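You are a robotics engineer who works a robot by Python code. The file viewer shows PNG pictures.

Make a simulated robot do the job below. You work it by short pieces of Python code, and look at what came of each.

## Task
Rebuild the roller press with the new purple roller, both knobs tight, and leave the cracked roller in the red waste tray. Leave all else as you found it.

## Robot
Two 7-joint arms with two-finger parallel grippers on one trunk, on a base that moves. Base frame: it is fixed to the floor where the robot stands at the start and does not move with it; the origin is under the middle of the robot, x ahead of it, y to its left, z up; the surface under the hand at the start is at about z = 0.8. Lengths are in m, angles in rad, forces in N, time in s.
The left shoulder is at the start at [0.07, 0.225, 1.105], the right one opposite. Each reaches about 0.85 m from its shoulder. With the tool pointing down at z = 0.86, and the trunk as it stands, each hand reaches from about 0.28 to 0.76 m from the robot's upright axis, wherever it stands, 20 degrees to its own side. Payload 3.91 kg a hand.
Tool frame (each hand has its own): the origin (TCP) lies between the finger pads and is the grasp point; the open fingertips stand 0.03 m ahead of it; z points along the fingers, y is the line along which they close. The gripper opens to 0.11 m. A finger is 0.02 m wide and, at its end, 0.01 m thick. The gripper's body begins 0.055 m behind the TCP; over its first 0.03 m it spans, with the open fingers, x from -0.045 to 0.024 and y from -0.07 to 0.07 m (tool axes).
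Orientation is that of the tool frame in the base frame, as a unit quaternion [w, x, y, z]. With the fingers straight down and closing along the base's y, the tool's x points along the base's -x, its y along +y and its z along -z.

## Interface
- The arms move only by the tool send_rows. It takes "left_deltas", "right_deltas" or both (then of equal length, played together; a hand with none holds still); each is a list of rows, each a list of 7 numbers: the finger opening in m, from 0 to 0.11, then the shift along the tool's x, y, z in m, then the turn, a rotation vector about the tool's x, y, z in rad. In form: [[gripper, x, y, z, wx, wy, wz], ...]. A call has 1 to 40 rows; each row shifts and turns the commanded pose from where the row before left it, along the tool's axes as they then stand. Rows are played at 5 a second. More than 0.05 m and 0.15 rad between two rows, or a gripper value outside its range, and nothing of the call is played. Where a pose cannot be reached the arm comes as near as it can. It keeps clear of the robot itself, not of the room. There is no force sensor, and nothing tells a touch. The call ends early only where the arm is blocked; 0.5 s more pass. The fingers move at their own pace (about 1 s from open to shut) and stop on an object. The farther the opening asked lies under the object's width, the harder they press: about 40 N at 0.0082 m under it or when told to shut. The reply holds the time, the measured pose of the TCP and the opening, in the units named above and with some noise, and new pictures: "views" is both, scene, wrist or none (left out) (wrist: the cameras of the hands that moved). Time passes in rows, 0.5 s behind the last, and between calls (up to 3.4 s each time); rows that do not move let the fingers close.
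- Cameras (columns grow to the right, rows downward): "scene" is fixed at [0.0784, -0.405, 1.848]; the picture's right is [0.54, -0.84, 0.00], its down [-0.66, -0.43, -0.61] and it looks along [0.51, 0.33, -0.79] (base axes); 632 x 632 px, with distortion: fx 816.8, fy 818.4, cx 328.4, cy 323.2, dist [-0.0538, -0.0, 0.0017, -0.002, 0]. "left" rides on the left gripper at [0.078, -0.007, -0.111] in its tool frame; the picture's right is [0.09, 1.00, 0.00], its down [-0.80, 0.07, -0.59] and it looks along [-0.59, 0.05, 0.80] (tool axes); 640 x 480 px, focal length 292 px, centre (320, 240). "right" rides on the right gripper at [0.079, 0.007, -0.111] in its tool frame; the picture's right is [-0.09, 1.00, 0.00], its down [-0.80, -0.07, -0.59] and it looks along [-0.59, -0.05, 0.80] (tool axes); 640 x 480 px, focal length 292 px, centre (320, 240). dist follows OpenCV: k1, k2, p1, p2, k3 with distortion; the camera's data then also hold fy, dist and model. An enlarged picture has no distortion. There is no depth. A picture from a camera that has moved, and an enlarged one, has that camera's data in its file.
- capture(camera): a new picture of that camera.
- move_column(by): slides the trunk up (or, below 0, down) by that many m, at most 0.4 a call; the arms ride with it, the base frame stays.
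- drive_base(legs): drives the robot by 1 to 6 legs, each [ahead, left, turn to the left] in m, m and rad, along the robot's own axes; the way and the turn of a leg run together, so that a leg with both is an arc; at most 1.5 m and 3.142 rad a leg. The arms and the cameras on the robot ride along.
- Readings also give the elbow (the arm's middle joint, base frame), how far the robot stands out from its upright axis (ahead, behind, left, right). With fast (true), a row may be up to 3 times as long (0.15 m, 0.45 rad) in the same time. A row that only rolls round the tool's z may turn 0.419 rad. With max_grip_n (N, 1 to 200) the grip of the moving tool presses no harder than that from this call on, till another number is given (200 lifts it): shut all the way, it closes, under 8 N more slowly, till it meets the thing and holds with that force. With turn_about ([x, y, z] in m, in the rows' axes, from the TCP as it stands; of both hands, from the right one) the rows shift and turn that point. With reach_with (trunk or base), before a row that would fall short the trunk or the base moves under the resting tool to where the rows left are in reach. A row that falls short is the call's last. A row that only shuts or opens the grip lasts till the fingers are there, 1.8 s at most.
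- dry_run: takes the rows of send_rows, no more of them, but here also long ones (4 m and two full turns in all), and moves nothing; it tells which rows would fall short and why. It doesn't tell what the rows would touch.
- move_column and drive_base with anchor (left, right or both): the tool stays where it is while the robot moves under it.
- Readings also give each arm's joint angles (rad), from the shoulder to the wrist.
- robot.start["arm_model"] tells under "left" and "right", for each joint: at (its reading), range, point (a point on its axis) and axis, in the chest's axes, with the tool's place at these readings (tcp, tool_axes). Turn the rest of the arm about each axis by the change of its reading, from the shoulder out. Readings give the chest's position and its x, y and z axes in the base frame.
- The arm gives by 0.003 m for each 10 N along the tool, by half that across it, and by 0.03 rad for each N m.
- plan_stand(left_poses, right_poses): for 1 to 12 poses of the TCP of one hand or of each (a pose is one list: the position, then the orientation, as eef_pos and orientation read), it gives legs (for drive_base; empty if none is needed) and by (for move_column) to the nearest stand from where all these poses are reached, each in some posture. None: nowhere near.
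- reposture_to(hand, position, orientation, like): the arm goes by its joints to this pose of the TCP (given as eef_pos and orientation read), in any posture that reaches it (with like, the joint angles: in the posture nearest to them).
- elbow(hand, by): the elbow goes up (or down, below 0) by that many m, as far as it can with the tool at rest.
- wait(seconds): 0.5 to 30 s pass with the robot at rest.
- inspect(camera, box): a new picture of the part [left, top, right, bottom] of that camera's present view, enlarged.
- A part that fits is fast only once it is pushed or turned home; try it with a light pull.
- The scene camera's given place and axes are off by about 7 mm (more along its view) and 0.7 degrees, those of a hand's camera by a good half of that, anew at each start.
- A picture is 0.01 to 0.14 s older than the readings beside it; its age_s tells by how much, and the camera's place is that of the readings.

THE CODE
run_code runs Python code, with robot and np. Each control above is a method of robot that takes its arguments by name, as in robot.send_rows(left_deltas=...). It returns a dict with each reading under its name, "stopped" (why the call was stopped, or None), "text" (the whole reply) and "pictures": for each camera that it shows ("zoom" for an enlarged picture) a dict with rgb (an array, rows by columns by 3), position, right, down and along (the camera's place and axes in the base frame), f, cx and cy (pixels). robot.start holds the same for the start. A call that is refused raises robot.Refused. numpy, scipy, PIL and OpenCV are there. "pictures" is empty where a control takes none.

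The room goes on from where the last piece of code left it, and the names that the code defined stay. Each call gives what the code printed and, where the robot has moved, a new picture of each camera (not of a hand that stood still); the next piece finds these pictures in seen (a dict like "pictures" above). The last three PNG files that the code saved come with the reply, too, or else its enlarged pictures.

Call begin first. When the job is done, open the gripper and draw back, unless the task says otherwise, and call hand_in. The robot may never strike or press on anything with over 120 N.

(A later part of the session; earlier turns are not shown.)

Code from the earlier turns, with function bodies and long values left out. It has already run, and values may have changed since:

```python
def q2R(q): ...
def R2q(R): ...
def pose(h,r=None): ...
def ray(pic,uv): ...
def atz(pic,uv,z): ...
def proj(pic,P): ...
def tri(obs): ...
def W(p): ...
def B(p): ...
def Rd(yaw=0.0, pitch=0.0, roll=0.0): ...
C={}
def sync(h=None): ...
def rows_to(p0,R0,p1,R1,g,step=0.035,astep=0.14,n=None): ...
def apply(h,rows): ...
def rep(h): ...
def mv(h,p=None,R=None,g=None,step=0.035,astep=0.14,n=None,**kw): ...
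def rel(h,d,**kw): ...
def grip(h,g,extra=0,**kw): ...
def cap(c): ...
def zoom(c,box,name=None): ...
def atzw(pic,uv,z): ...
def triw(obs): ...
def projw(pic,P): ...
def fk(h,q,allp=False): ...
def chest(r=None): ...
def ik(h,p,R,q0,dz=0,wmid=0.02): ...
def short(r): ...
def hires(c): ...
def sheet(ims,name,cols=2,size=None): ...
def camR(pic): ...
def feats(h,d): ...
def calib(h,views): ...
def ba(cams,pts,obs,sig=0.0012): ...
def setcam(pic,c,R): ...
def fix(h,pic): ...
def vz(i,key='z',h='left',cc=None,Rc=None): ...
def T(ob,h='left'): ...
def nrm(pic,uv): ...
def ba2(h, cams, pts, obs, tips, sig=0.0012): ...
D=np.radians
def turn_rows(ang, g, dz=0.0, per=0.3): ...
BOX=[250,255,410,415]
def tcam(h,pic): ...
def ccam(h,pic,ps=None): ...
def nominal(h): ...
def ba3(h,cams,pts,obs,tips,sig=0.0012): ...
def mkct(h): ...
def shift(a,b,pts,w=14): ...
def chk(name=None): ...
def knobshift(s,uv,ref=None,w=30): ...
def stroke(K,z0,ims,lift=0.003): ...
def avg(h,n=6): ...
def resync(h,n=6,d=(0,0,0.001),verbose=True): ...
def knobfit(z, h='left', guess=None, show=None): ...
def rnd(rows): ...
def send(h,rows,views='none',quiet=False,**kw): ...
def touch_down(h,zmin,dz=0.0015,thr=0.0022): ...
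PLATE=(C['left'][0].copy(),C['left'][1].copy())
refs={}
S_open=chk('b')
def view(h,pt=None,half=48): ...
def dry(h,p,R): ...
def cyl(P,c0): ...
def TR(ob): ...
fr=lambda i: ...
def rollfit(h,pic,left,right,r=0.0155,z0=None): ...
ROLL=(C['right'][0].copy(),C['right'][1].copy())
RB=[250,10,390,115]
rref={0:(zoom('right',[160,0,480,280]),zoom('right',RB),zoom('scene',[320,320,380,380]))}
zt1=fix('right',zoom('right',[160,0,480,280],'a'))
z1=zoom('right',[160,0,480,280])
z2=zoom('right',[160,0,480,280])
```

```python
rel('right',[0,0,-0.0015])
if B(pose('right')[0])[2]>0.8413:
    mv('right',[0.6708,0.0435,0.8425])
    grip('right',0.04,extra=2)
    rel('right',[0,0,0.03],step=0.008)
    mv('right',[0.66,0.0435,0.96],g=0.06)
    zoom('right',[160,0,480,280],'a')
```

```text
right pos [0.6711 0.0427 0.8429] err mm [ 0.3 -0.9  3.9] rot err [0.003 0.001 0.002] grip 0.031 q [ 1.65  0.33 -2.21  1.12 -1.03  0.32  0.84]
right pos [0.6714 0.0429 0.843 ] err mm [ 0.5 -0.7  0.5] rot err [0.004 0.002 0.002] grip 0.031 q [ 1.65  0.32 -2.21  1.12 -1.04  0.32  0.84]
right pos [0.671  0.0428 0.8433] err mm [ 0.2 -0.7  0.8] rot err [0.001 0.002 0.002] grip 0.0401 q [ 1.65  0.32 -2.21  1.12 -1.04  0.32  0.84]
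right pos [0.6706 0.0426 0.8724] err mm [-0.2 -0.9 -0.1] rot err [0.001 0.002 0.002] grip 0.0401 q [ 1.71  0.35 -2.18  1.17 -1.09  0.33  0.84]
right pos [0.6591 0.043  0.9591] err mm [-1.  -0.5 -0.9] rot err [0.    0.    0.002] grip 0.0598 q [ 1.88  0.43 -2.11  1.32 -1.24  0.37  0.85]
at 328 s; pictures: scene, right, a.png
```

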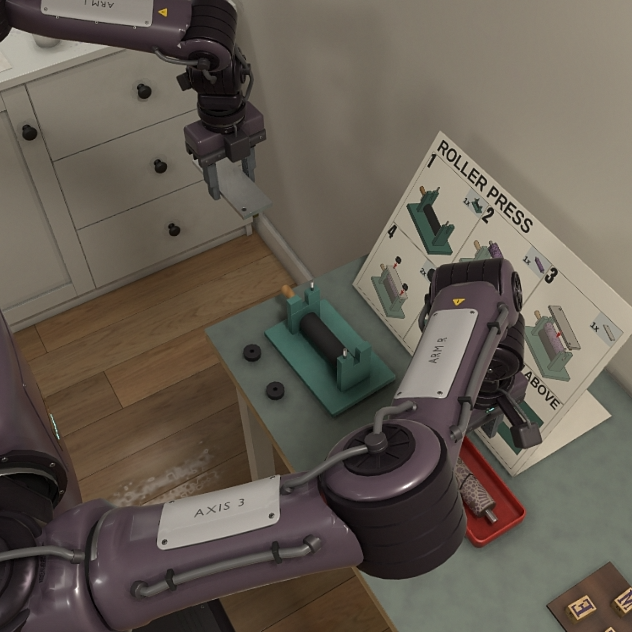

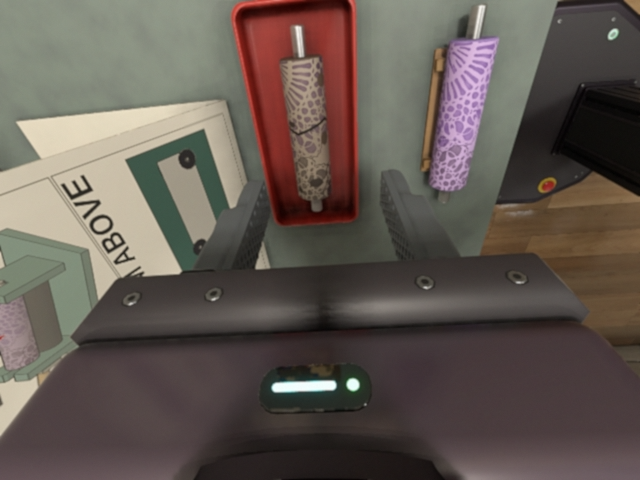

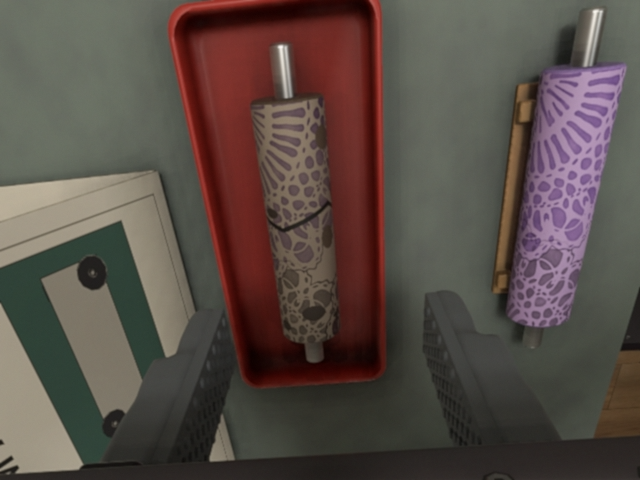

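```python
NC=np.array([0.5474,0.041])
mv('right',[NC[0],NC[1],0.93],Rd(np.pi/2+D(1.3)))
mv('right',[NC[0],NC[1],0.8434],step=0.015)
zn=zoom('right',[160,0,480,280]); sheet([zn,rref[0][0]],'a')
zn2=zoom('right',RB); sheet([zn2,rref[0.034][1]],'b')
```

```text
right pos [0.5448 0.0416 0.9279] err mm [-2.6  0.6 -2.1] rot err [0. 0. 0.] grip 0.0598 q [ 1.87  0.68 -2.07  1.84 -1.21  0.14  1.1 ]
right pos [0.5472 0.0411 0.8412] err mm [-0.1  0.1 -2.2] rot err [0. 0. 0.] grip 0.0598 q [ 1.71  0.62 -2.15  1.73 -1.06  0.03  1.06]
at 332 s; pictures: scene, right, a.png, b.png
```

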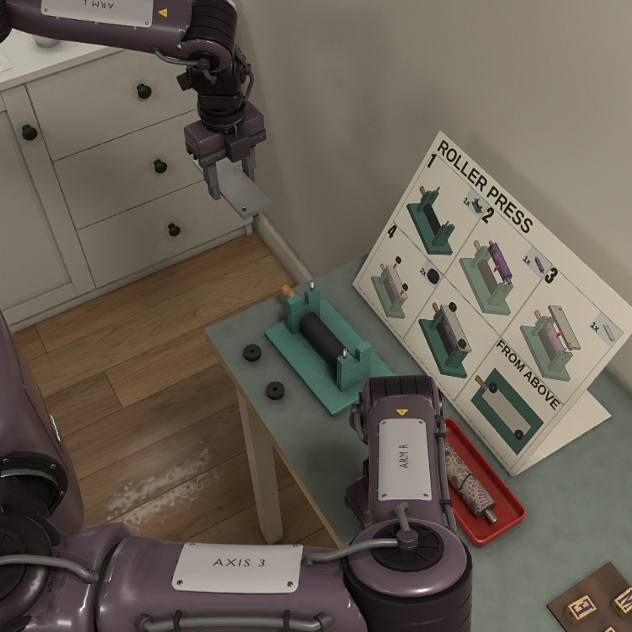

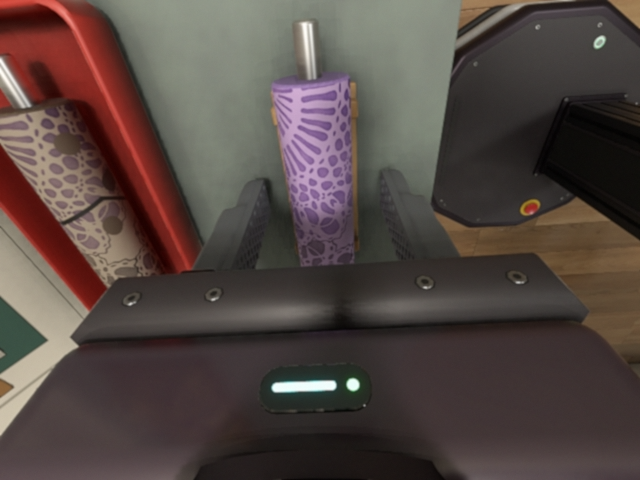

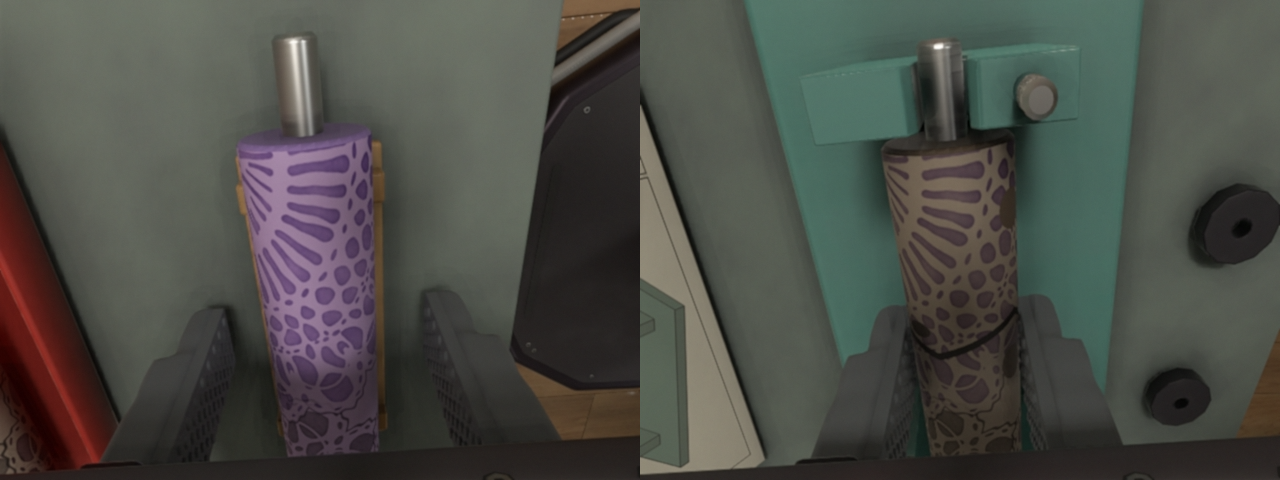

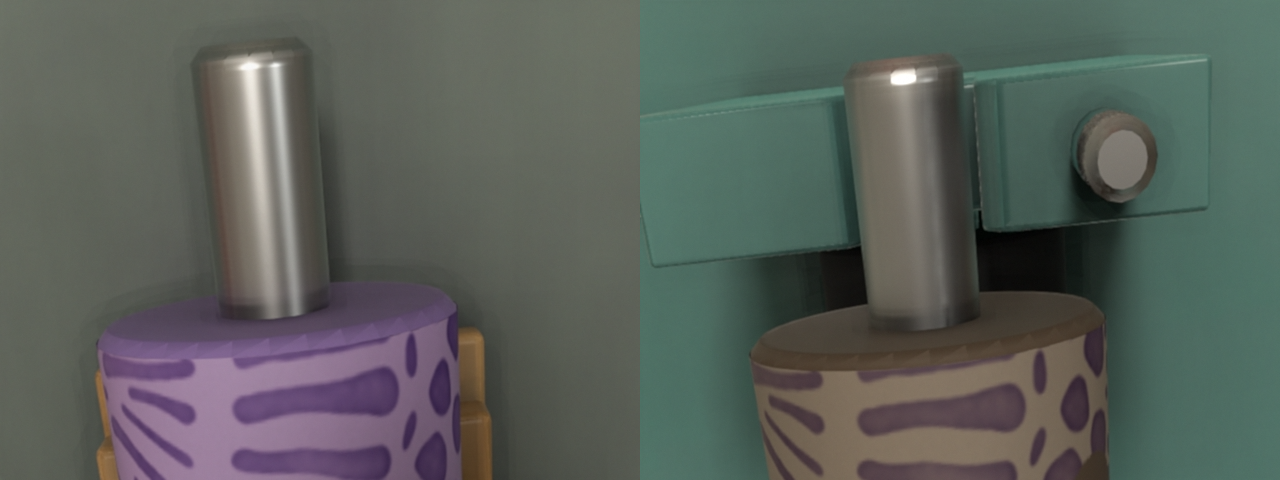

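```python
send('right',[[0.06,0.001,-0.0009,-0.001,0,0,0]])
grip('right',0.0,extra=1)
rel('right',[0,0,0.02],step=0.005)
mv('right',[NC[0],NC[1],0.985],step=0.025)
zn=zoom('right',[160,0,480,280]); sheet([zn,rref[0.034][0]],'a')
zn2=zoom('right',RB); sheet([zn2,rref[0.034][1]],'b')
```

```text
right pos [0.5476 0.0404 0.8433] err mm [-0.7  0.4 -1.1] rot err [0. 0. 0.] grip 0.0598 q [ 1.71  0.62 -2.15  1.73 -1.06  0.03  1.06]
right pos [0.5481 0.0392 0.8436] err mm [-0.2 -0.8 -0.8] rot err [0.002 0.003 0.   ] grip 0.031 q [ 1.71  0.62 -2.15  1.73 -1.06  0.04  1.05]
right pos [0.5491 0.0395 0.8642] err mm [ 0.8 -0.5 -0.2] rot err [0.002 0.003 0.   ] grip 0.031 q [ 1.76  0.64 -2.14  1.76 -1.09  0.07  1.07]
right pos [0.548  0.0399 0.9839] err mm [ 0.6 -1.1 -1.1] rot err [0.002 0.003 0.   ] grip 0.031 q [ 2.02  0.69 -2.07  1.87 -1.28  0.27  1.11]
at 337 s; pictures: scene, right, a.png, b.png
```

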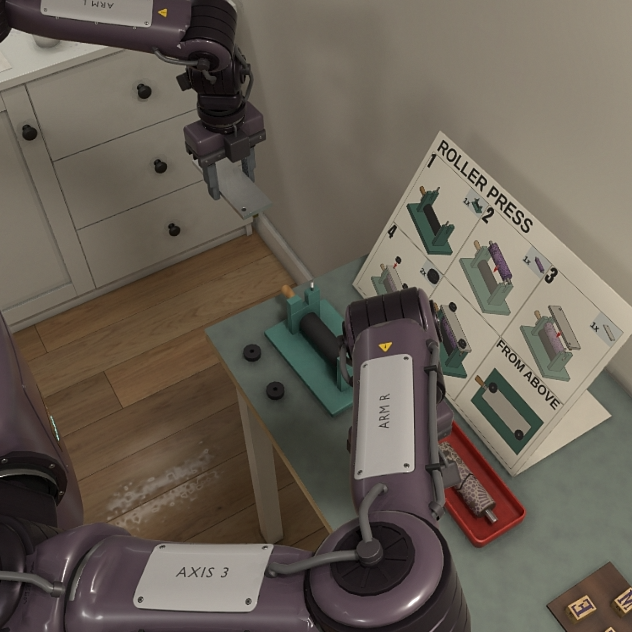

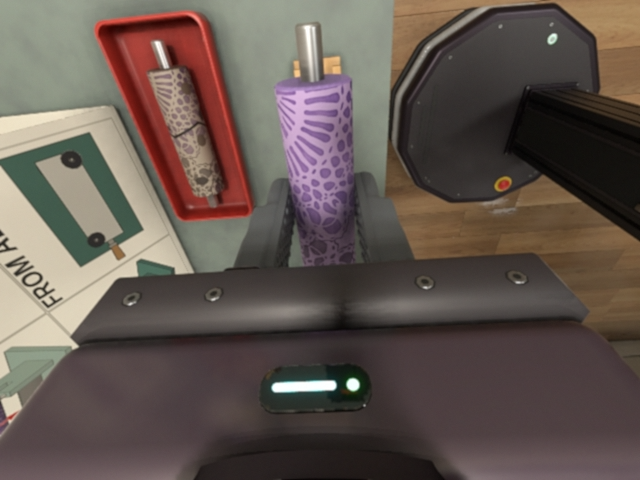

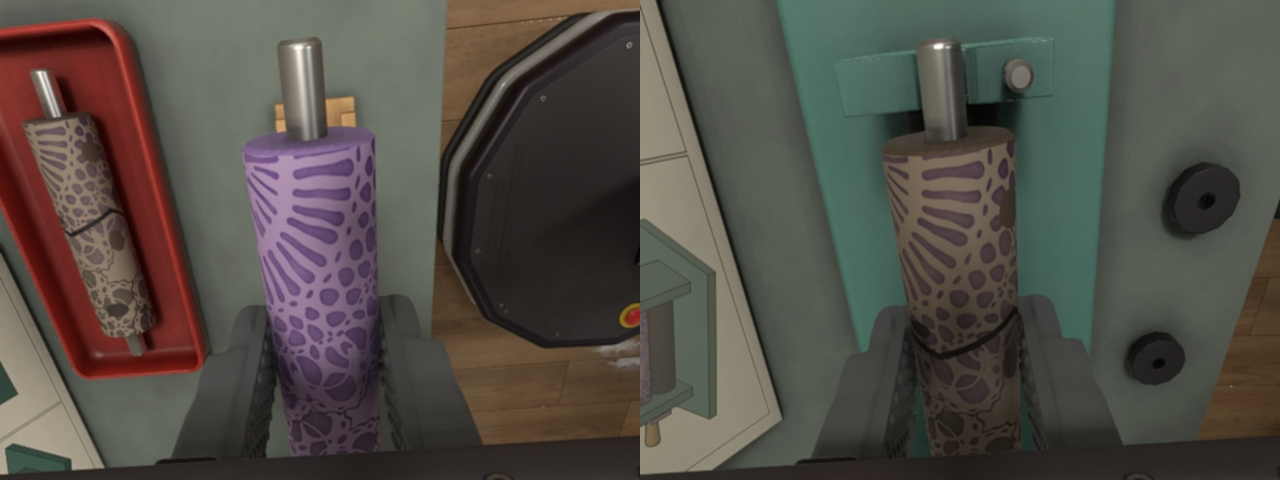

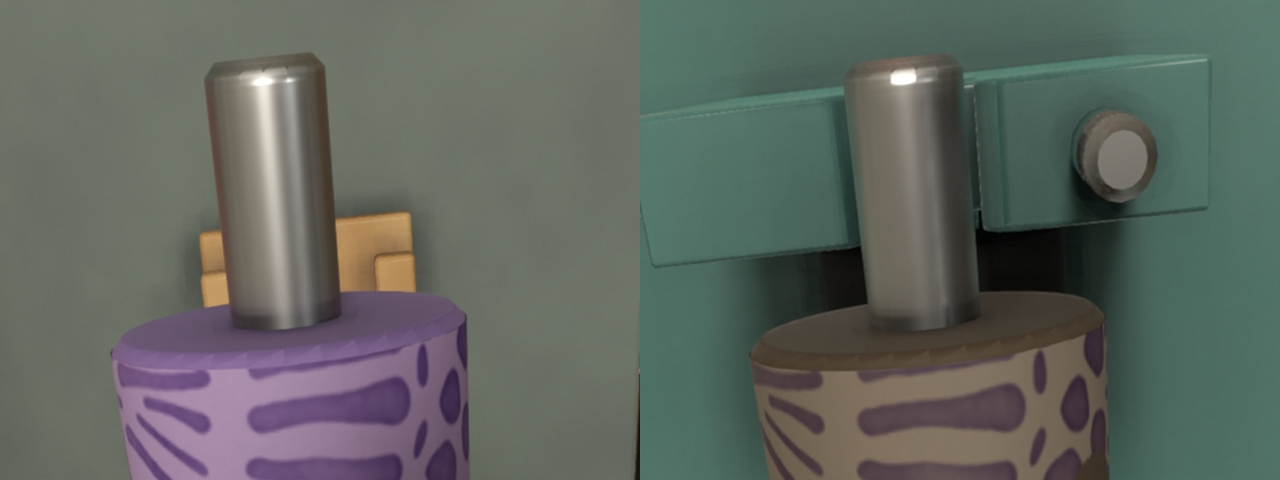

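```python
RP=B(ROLL[0])
mv('right',[0.60,0.18,0.985],step=0.03)
mv('right',[RP[0],RP[1],0.985],ROLL[1],step=0.03)
mv('right',RP+[0,0,0.034],step=0.01)
zn=zoom('right',[160,0,480,280]); sheet([zn,rref[0.034][0]],'a')
zn2=zoom('right',RB); sheet([zn2,rref[0.034][1]],'b')
sn=zoom('scene',[320,320,380,380]); sheet([sn,rref[0.034][2]],'c')
print(shift(rref[0.034][1],zn2,[(482,158),(565,62),(20,255)],w=18))
print(shift(rref[0.034][0],zn,[(378,74),(566,200),(518,362),(70,418)],w=18))
```

```text
right pos [0.601  0.1794 0.9846] err mm [ 1.  -0.6 -0.4] rot err [0.003 0.001 0.   ] grip 0.031 q [ 1.91  0.22 -1.98  1.46 -1.28  0.37  1.2 ]
right pos [0.6193 0.3291 0.987 ] err mm [-0.3  1.4  2. ] rot err [ 0.003 -0.002  0.001] grip 0.031 q [ 1.89 -0.33 -2.1   0.88 -1.25  0.62  1.14]
right pos [0.619  0.3279 0.9269] err mm [-0.6  0.2 -0.1] rot err [ 0.003 -0.002 -0.   ] grip 0.031 q [ 1.76 -0.34 -2.14  0.86 -1.18  0.54  1.16]
[(4, 4, 0.88), (5, 2, 0.97), (5, 1, 0.97)]
[(2, 1, 0.99), (1, 0, 0.99), (1, 0, 0.99), (1, -1, 0.99)]
at 343 s; pictures: scene, right, a.png, b.png, c.png
```

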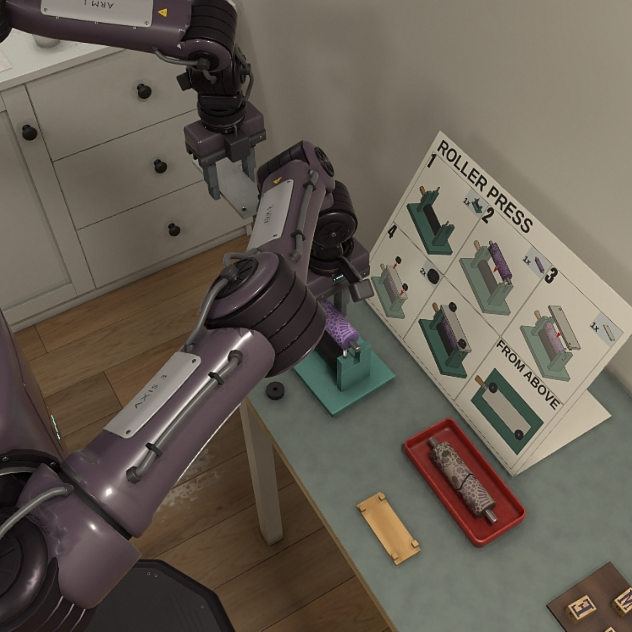

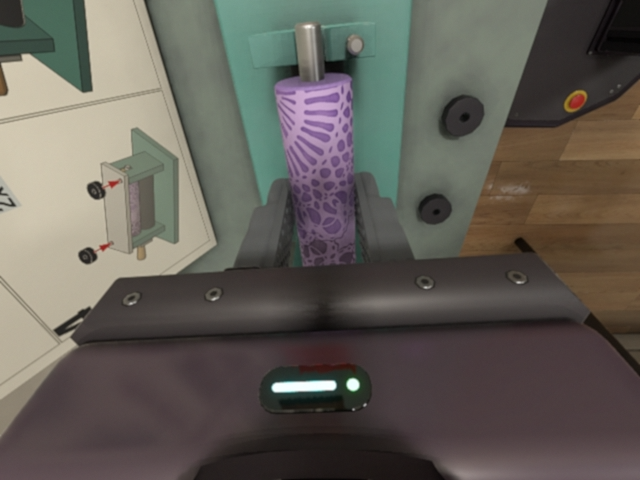

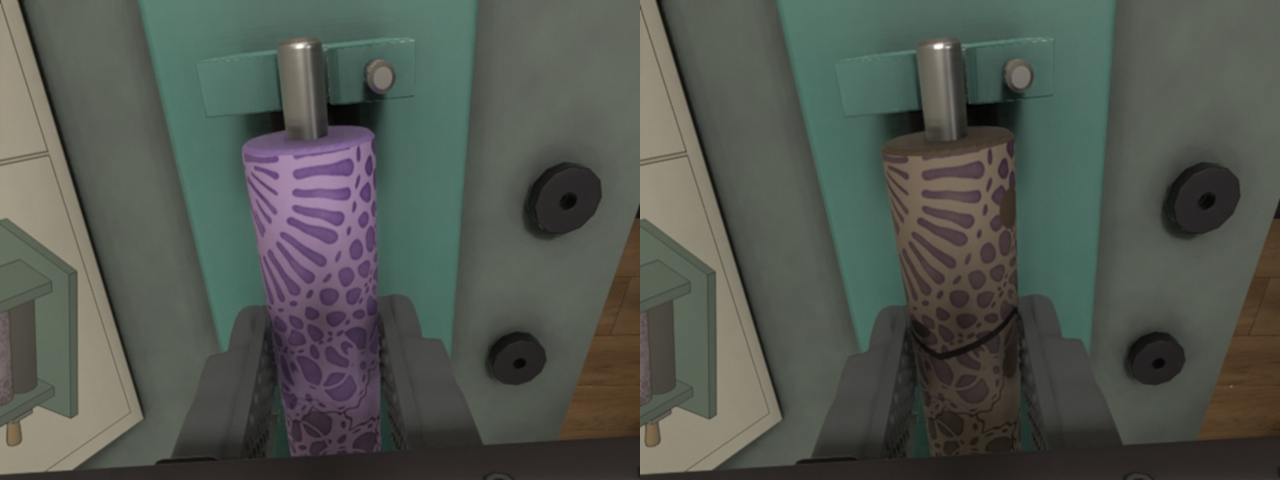

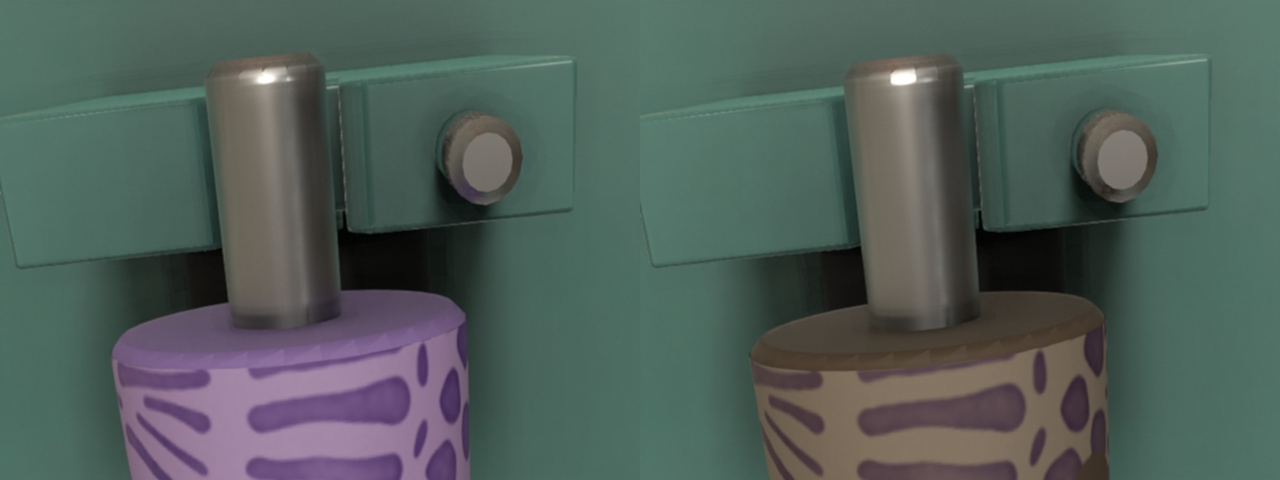

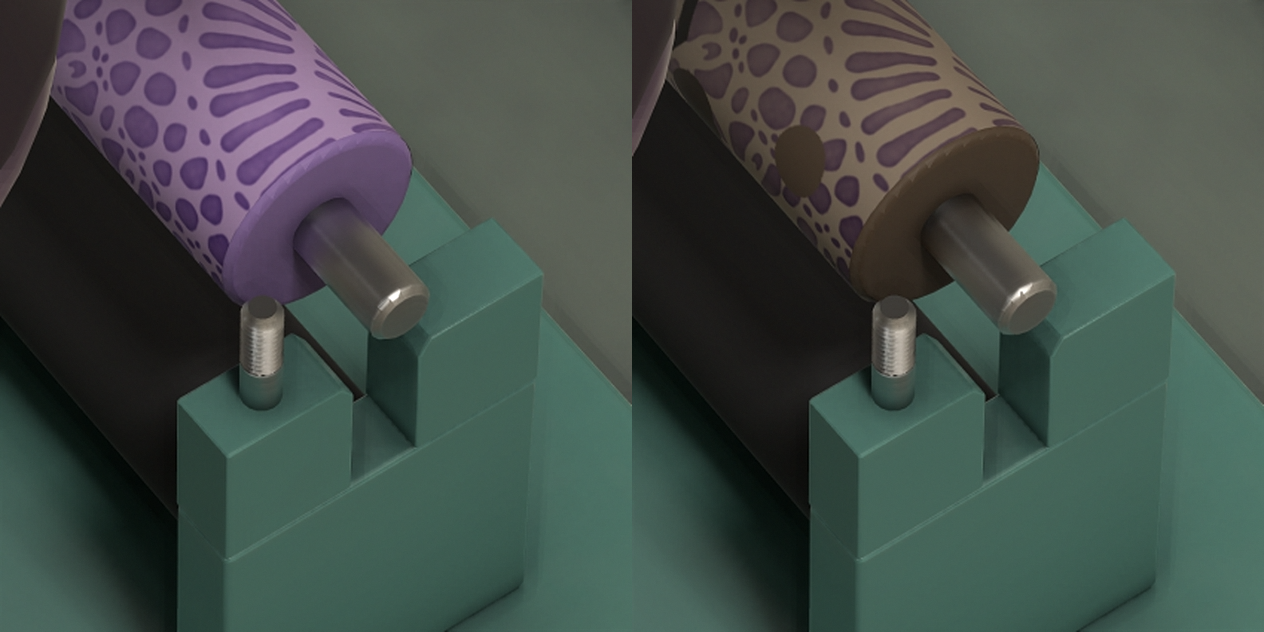

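```python
send('right',[[0.0,-0.0002,0.0003,0,0,0,0]])
ims=[]
for dz in (0.01,0.005,0.005,0.006,0.005,0.003):
    rel('right',[0,0,-dz],step=0.003)
    ims.append(zoom('scene',[320,320,380,380]))
    if B(pose('right')[0]-C['right'][0])[2]>0.003: print('hangs'); break
sheet(ims,'a',3); zn2=zoom('right',RB); sheet([zn2,rref[0][1]],'b')
```

```text
right pos [0.619  0.3279 0.9268] err mm [-0.3  0.  -0.2] rot err [ 0.003 -0.002 -0.001] grip 0.031 q [ 1.76 -0.34 -2.14  0.86 -1.18  0.54  1.16]
right pos [0.6191 0.3288 0.9167] err mm [-0.2  1.  -0.3] rot err [ 0.002 -0.001 -0.001] grip 0.031 q [ 1.74 -0.34 -2.15  0.84 -1.17  0.53  1.16]
right pos [0.6197 0.3292 0.911 ] err mm [ 0.4  1.3 -1. ] rot err [ 0.002 -0.001 -0.001] grip 0.031 q [ 1.73 -0.35 -2.15  0.84 -1.16  0.52  1.16]
right pos [0.6191 0.3281 0.9063] err mm [-0.1  0.2 -0.7] rot err [ 0.003 -0.002 -0.   ] grip 0.031 q [ 1.72 -0.35 -2.16  0.83 -1.16  0.52  1.16]
right pos [0.6188 0.3283 0.9007] err mm [-0.4  0.4 -0.3] rot err [ 0.003 -0.002 -0.   ] grip 0.031 q [ 1.7  -0.35 -2.17  0.82 -1.15  0.52  1.15]
right pos [0.6201 0.3268 0.8959] err mm [ 0.8 -1.1 -0.1] rot err [ 0.003 -0.002 -0.   ] grip 0.031 q [ 1.7  -0.35 -2.17  0.82 -1.14  0.51  1.15]
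right pos [0.6174 0.3278 0.8928] err mm [-1.9 -0.1 -0.2] rot err [ 0.001 -0.003 -0.001] grip 0.031 q [ 1.69 -0.35 -2.17  0.82 -1.14  0.5   1.16]
at 348 s; pictures: scene, right, a.png, b.png
```

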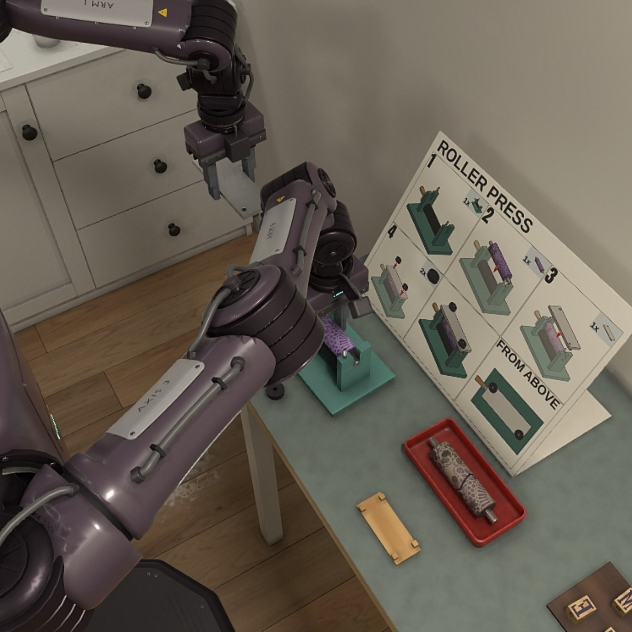

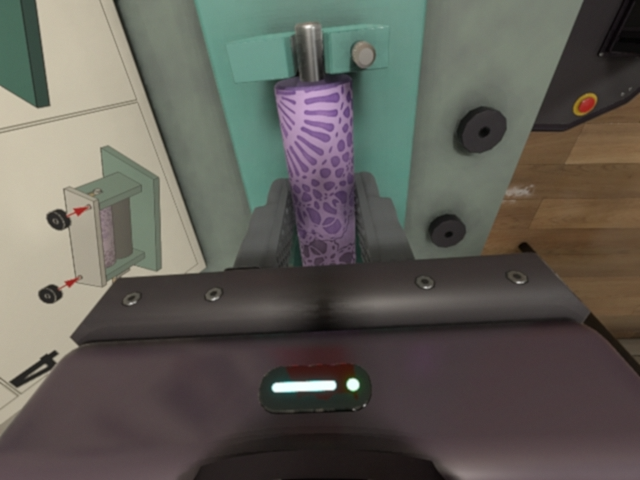

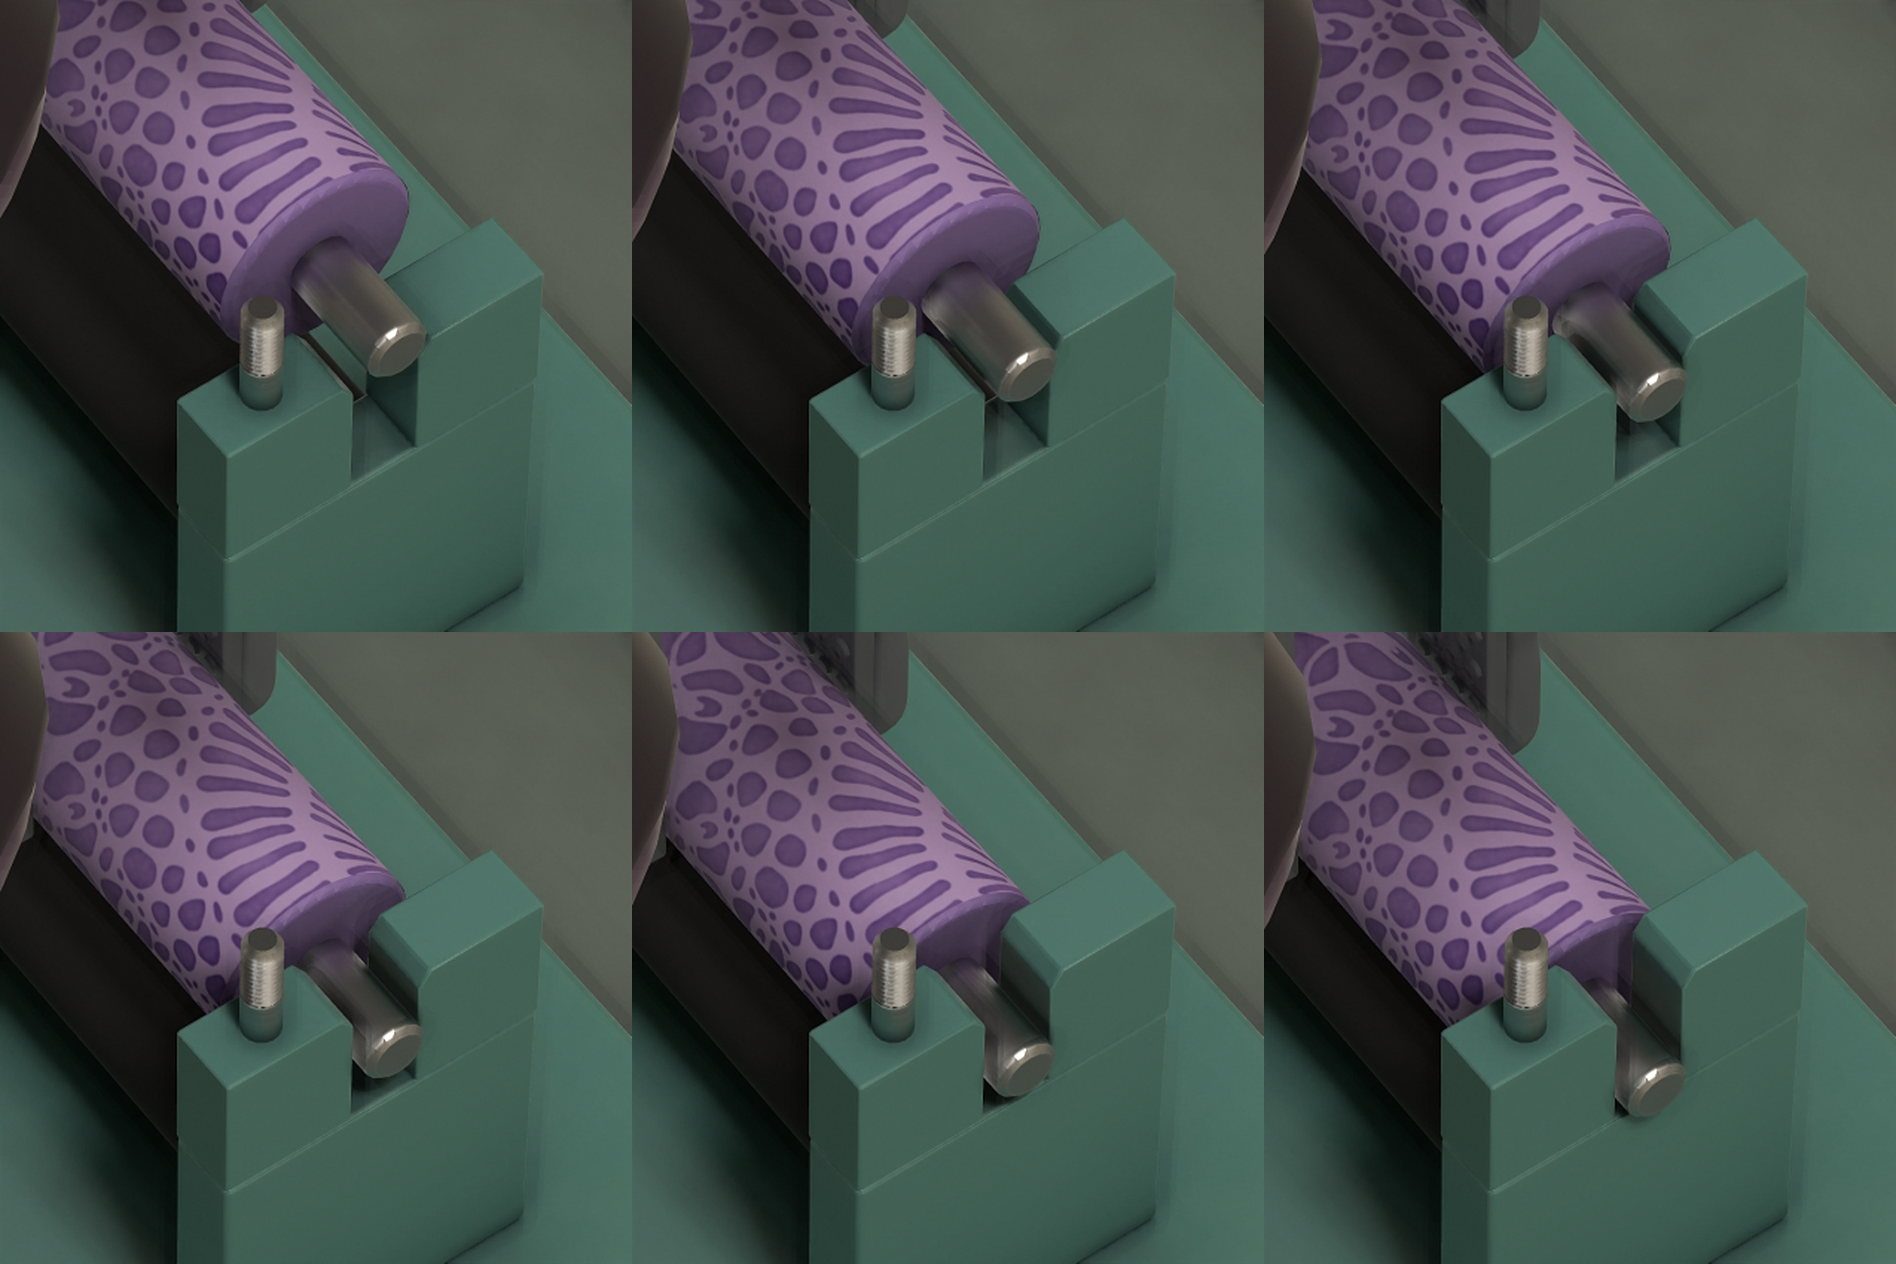

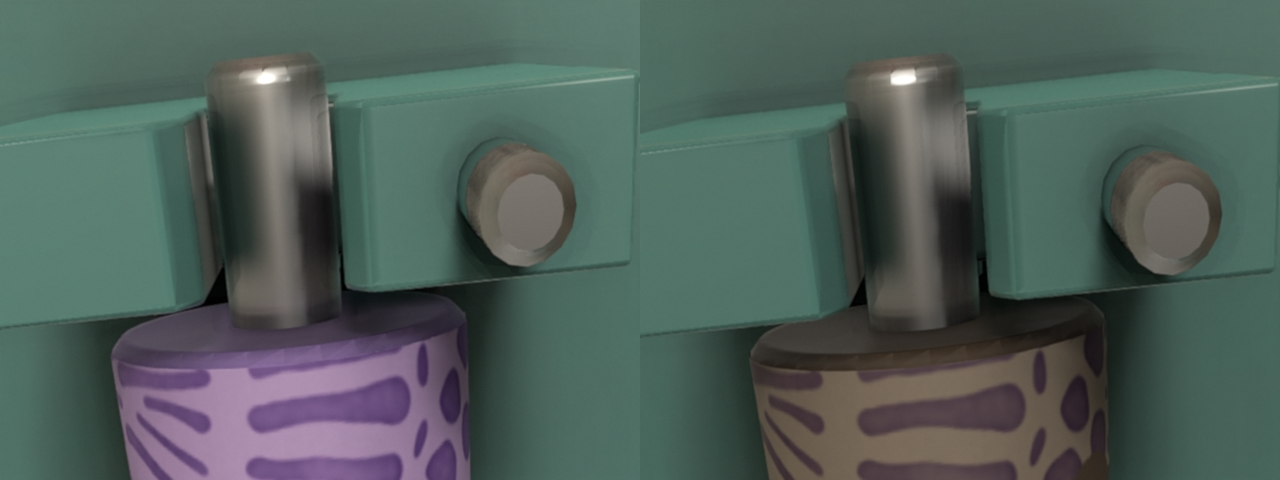

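```python
rel('right',[0,0,-0.0015])
rel('right',[0,0,0.001])
grip('right',0.055,extra=1)
mv('right',[RP[0],RP[1],0.985],step=0.015)
zr=zoom('right',[200,20,440,260],'b')
mv('right',[0.58,0.1,1.0])
mv('right',[0.55,-0.15,1.0],Rd(0.5))
s=chk(); sheet([s,S_open],'a')
```

```text
right pos [0.6176 0.3283 0.8928] err mm [-1.7  0.4  1.3] rot err [ 0.001 -0.003 -0.001] grip 0.031 q [ 1.69 -0.36 -2.17  0.81 -1.14  0.51  1.16]
right pos [0.6183 0.3281 0.8927] err mm [-0.9  0.2  0.2] rot err [ 0.003 -0.002  0.001] grip 0.031 q [ 1.69 -0.36 -2.17  0.81 -1.14  0.51  1.15]
right pos [0.6184 0.3282 0.8926] err mm [-0.9  0.4  0.1] rot err [ 0.002 -0.001  0.001] grip 0.0551 q [ 1.68 -0.36 -2.18  0.8  -1.14  0.51  1.15]
right pos [0.6189 0.3264 0.9851] err mm [-0.7 -1.3  0.1] rot err [ 0.002 -0.001  0.001] grip 0.0551 q [ 1.87 -0.32 -2.1   0.89 -1.25  0.61  1.14]
right pos [0.5799 0.0987 0.9966] err mm [-0.1 -1.3 -3.4] rot err [ 0.002 -0.001  0.001] grip 0.0551 q [ 2.03  0.46 -2.07  1.7  -1.23  0.36  1.1 ]
right pos [ 0.5499 -0.1515  0.9983] err mm [-0.1 -1.4 -1.7] rot err [-0.001  0.002  0.002] grip 0.0551 q [ 2.16  1.09 -2.21  1.73 -1.43  0.24  1.64]
press shift px (0.37mm each) [(0, 0, 0.96), (1, 0, 0.98), (0, 0, 0.99)]
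at 357 s; pictures: scene, right, b.png, a.png
```

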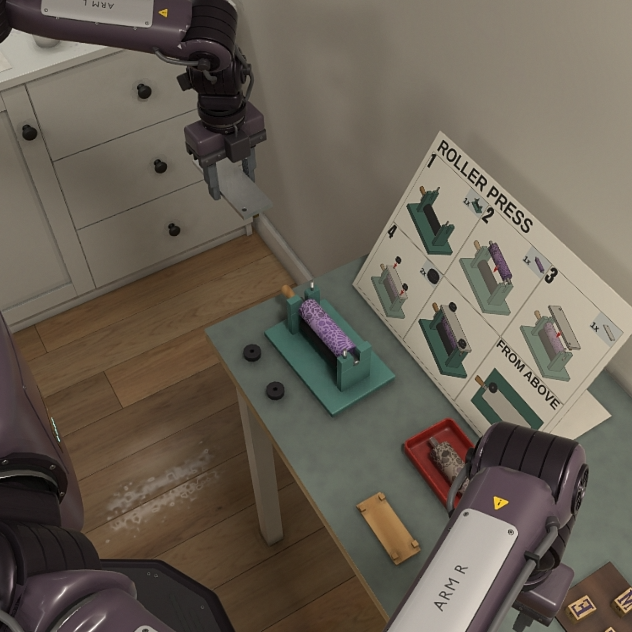

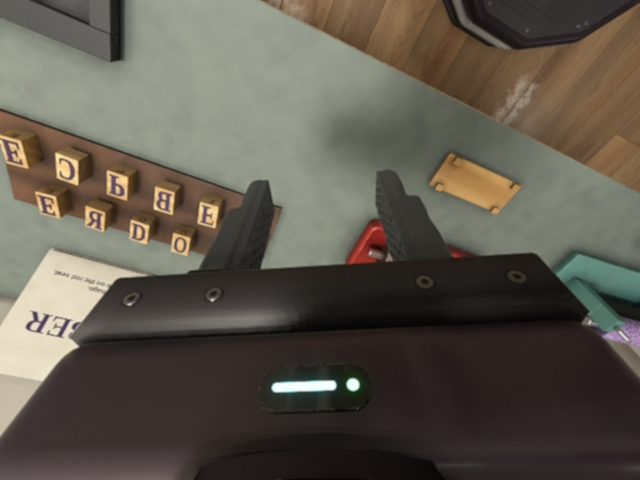

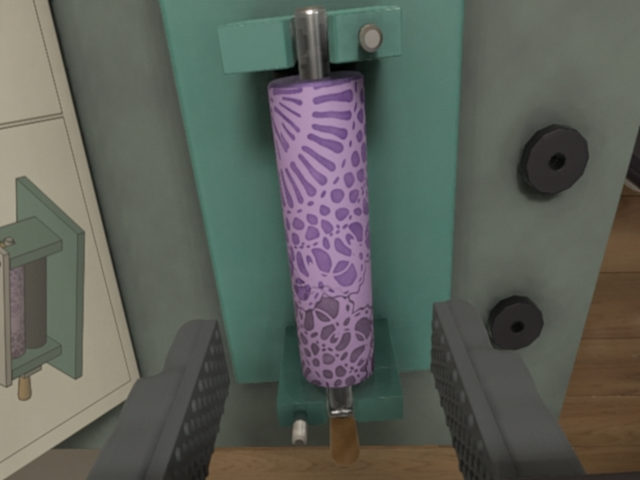

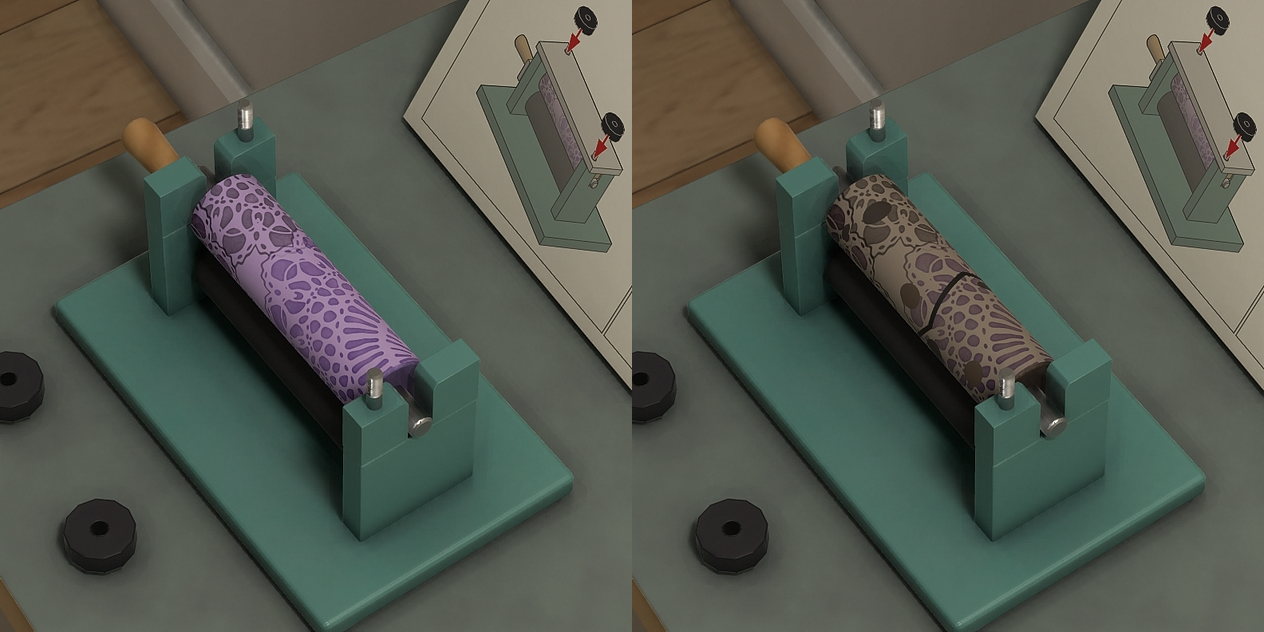

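```python
PP_=B(PLATE[0])
mv('left',[PP_[0],PP_[1],1.0],PLATE[1],step=0.025)
mv('left',PP_+[0,0,0.026],step=0.01)
def cmp_plate(k):
    a=zoom('left',[335,45,415,105]); b=zoom('scene',[320,320,380,380]); sheet([a,refs[k][0]],'a'); sheet([b,refs[k][1]],'b'); return a,b
a,b=cmp_plate(0.026)
```

```text
left pos [0.6181 0.3272 1.0004] err mm [ 0.4 -0.6  0.4] rot err [-0.001 -0.002  0.   ] grip 0.0514 q [ 1.99  0.36 -2.06  1.5  -1.25  0.41  1.2 ]
left pos [0.6174 0.3283 0.9369] err mm [-0.3  0.5 -1.1] rot err [-0.001 -0.002  0.   ] grip 0.0514 q [ 1.88  0.35 -2.12  1.48 -1.16  0.32  1.22]
at 362 s; pictures: scene, left, a.png, b.png
```

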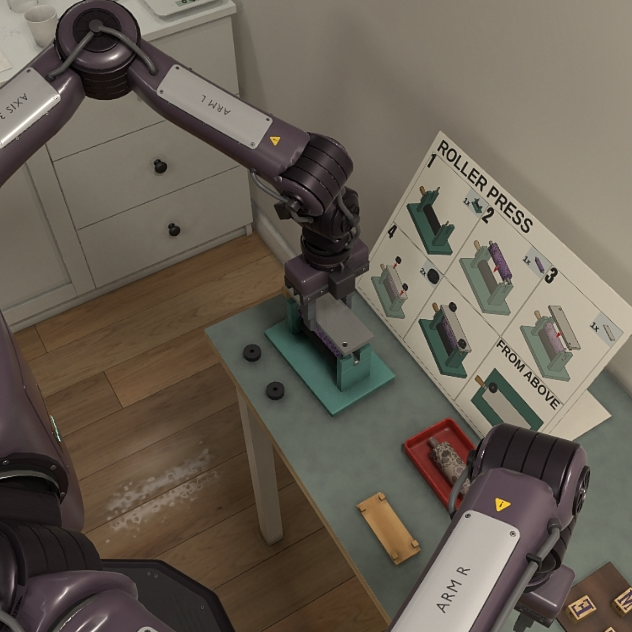

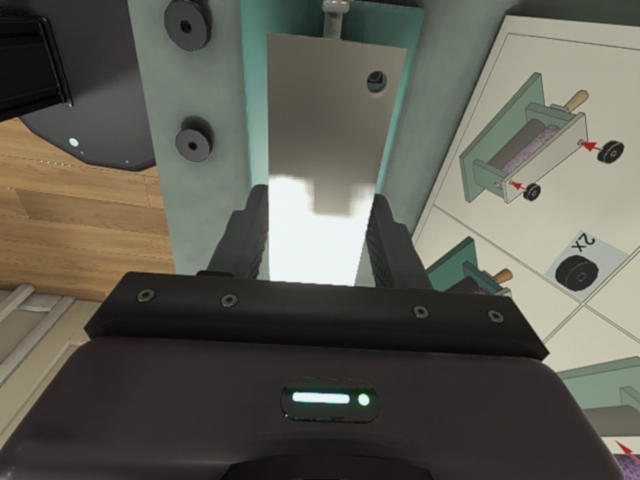

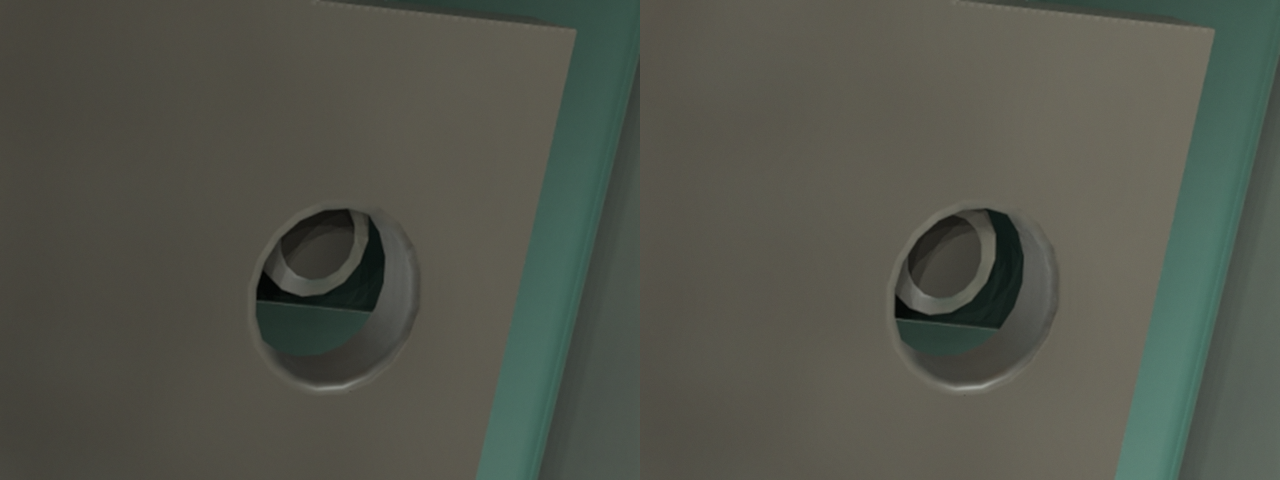

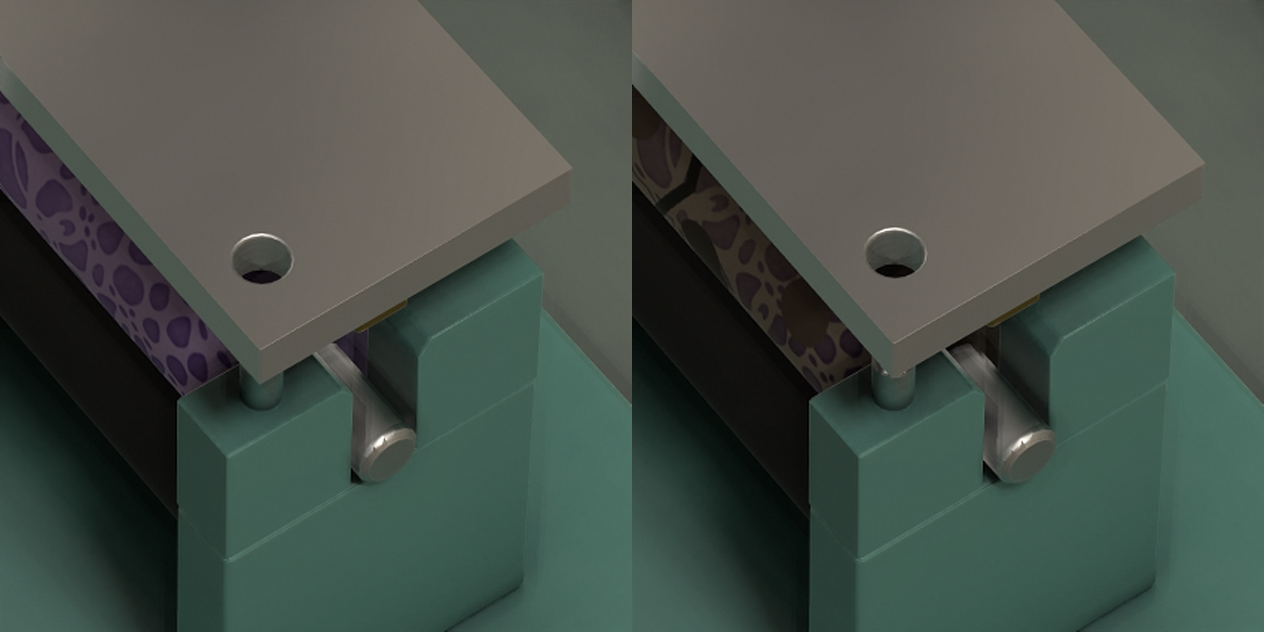

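```python
zt=tcam('left',a)
hole=atz(zt,(334,297),0.0125); stud=atz(zt,(318,244),0.0255); print(hole,stud,stud-hole, atz(zt,(305,264),0.0255)-hole)
d=stud-hole
send('left',[[0.0,float(np.clip(d[0],-.001,.001))*0.8,float(np.clip(d[1],-.001,.001))*0.6,0,0,0,0]])
rel('left',[0,0,-0.006],step=0.003)
a,b=cmp_plate(0.02)
```

```text
[0.065  0.0165 0.0125] [0.0658 0.0176 0.0255] [0.0007 0.0011 0.013 ] [-0.0003  0.0006  0.013 ]
left pos [0.6168 0.3274 0.9382] err mm [-1.5 -1.   0.2] rot err [-0.001 -0.002  0.   ] grip 0.0514 q [ 1.88  0.35 -2.12  1.48 -1.15  0.32  1.21]
left pos [0.6196 0.3288 0.9309] err mm [ 1.2  0.3 -1.1] rot err [-0.001 -0.002  0.   ] grip 0.0514 q [ 1.86  0.35 -2.12  1.47 -1.15  0.31  1.21]
at 363 s; pictures: scene, left, a.png, b.png
```

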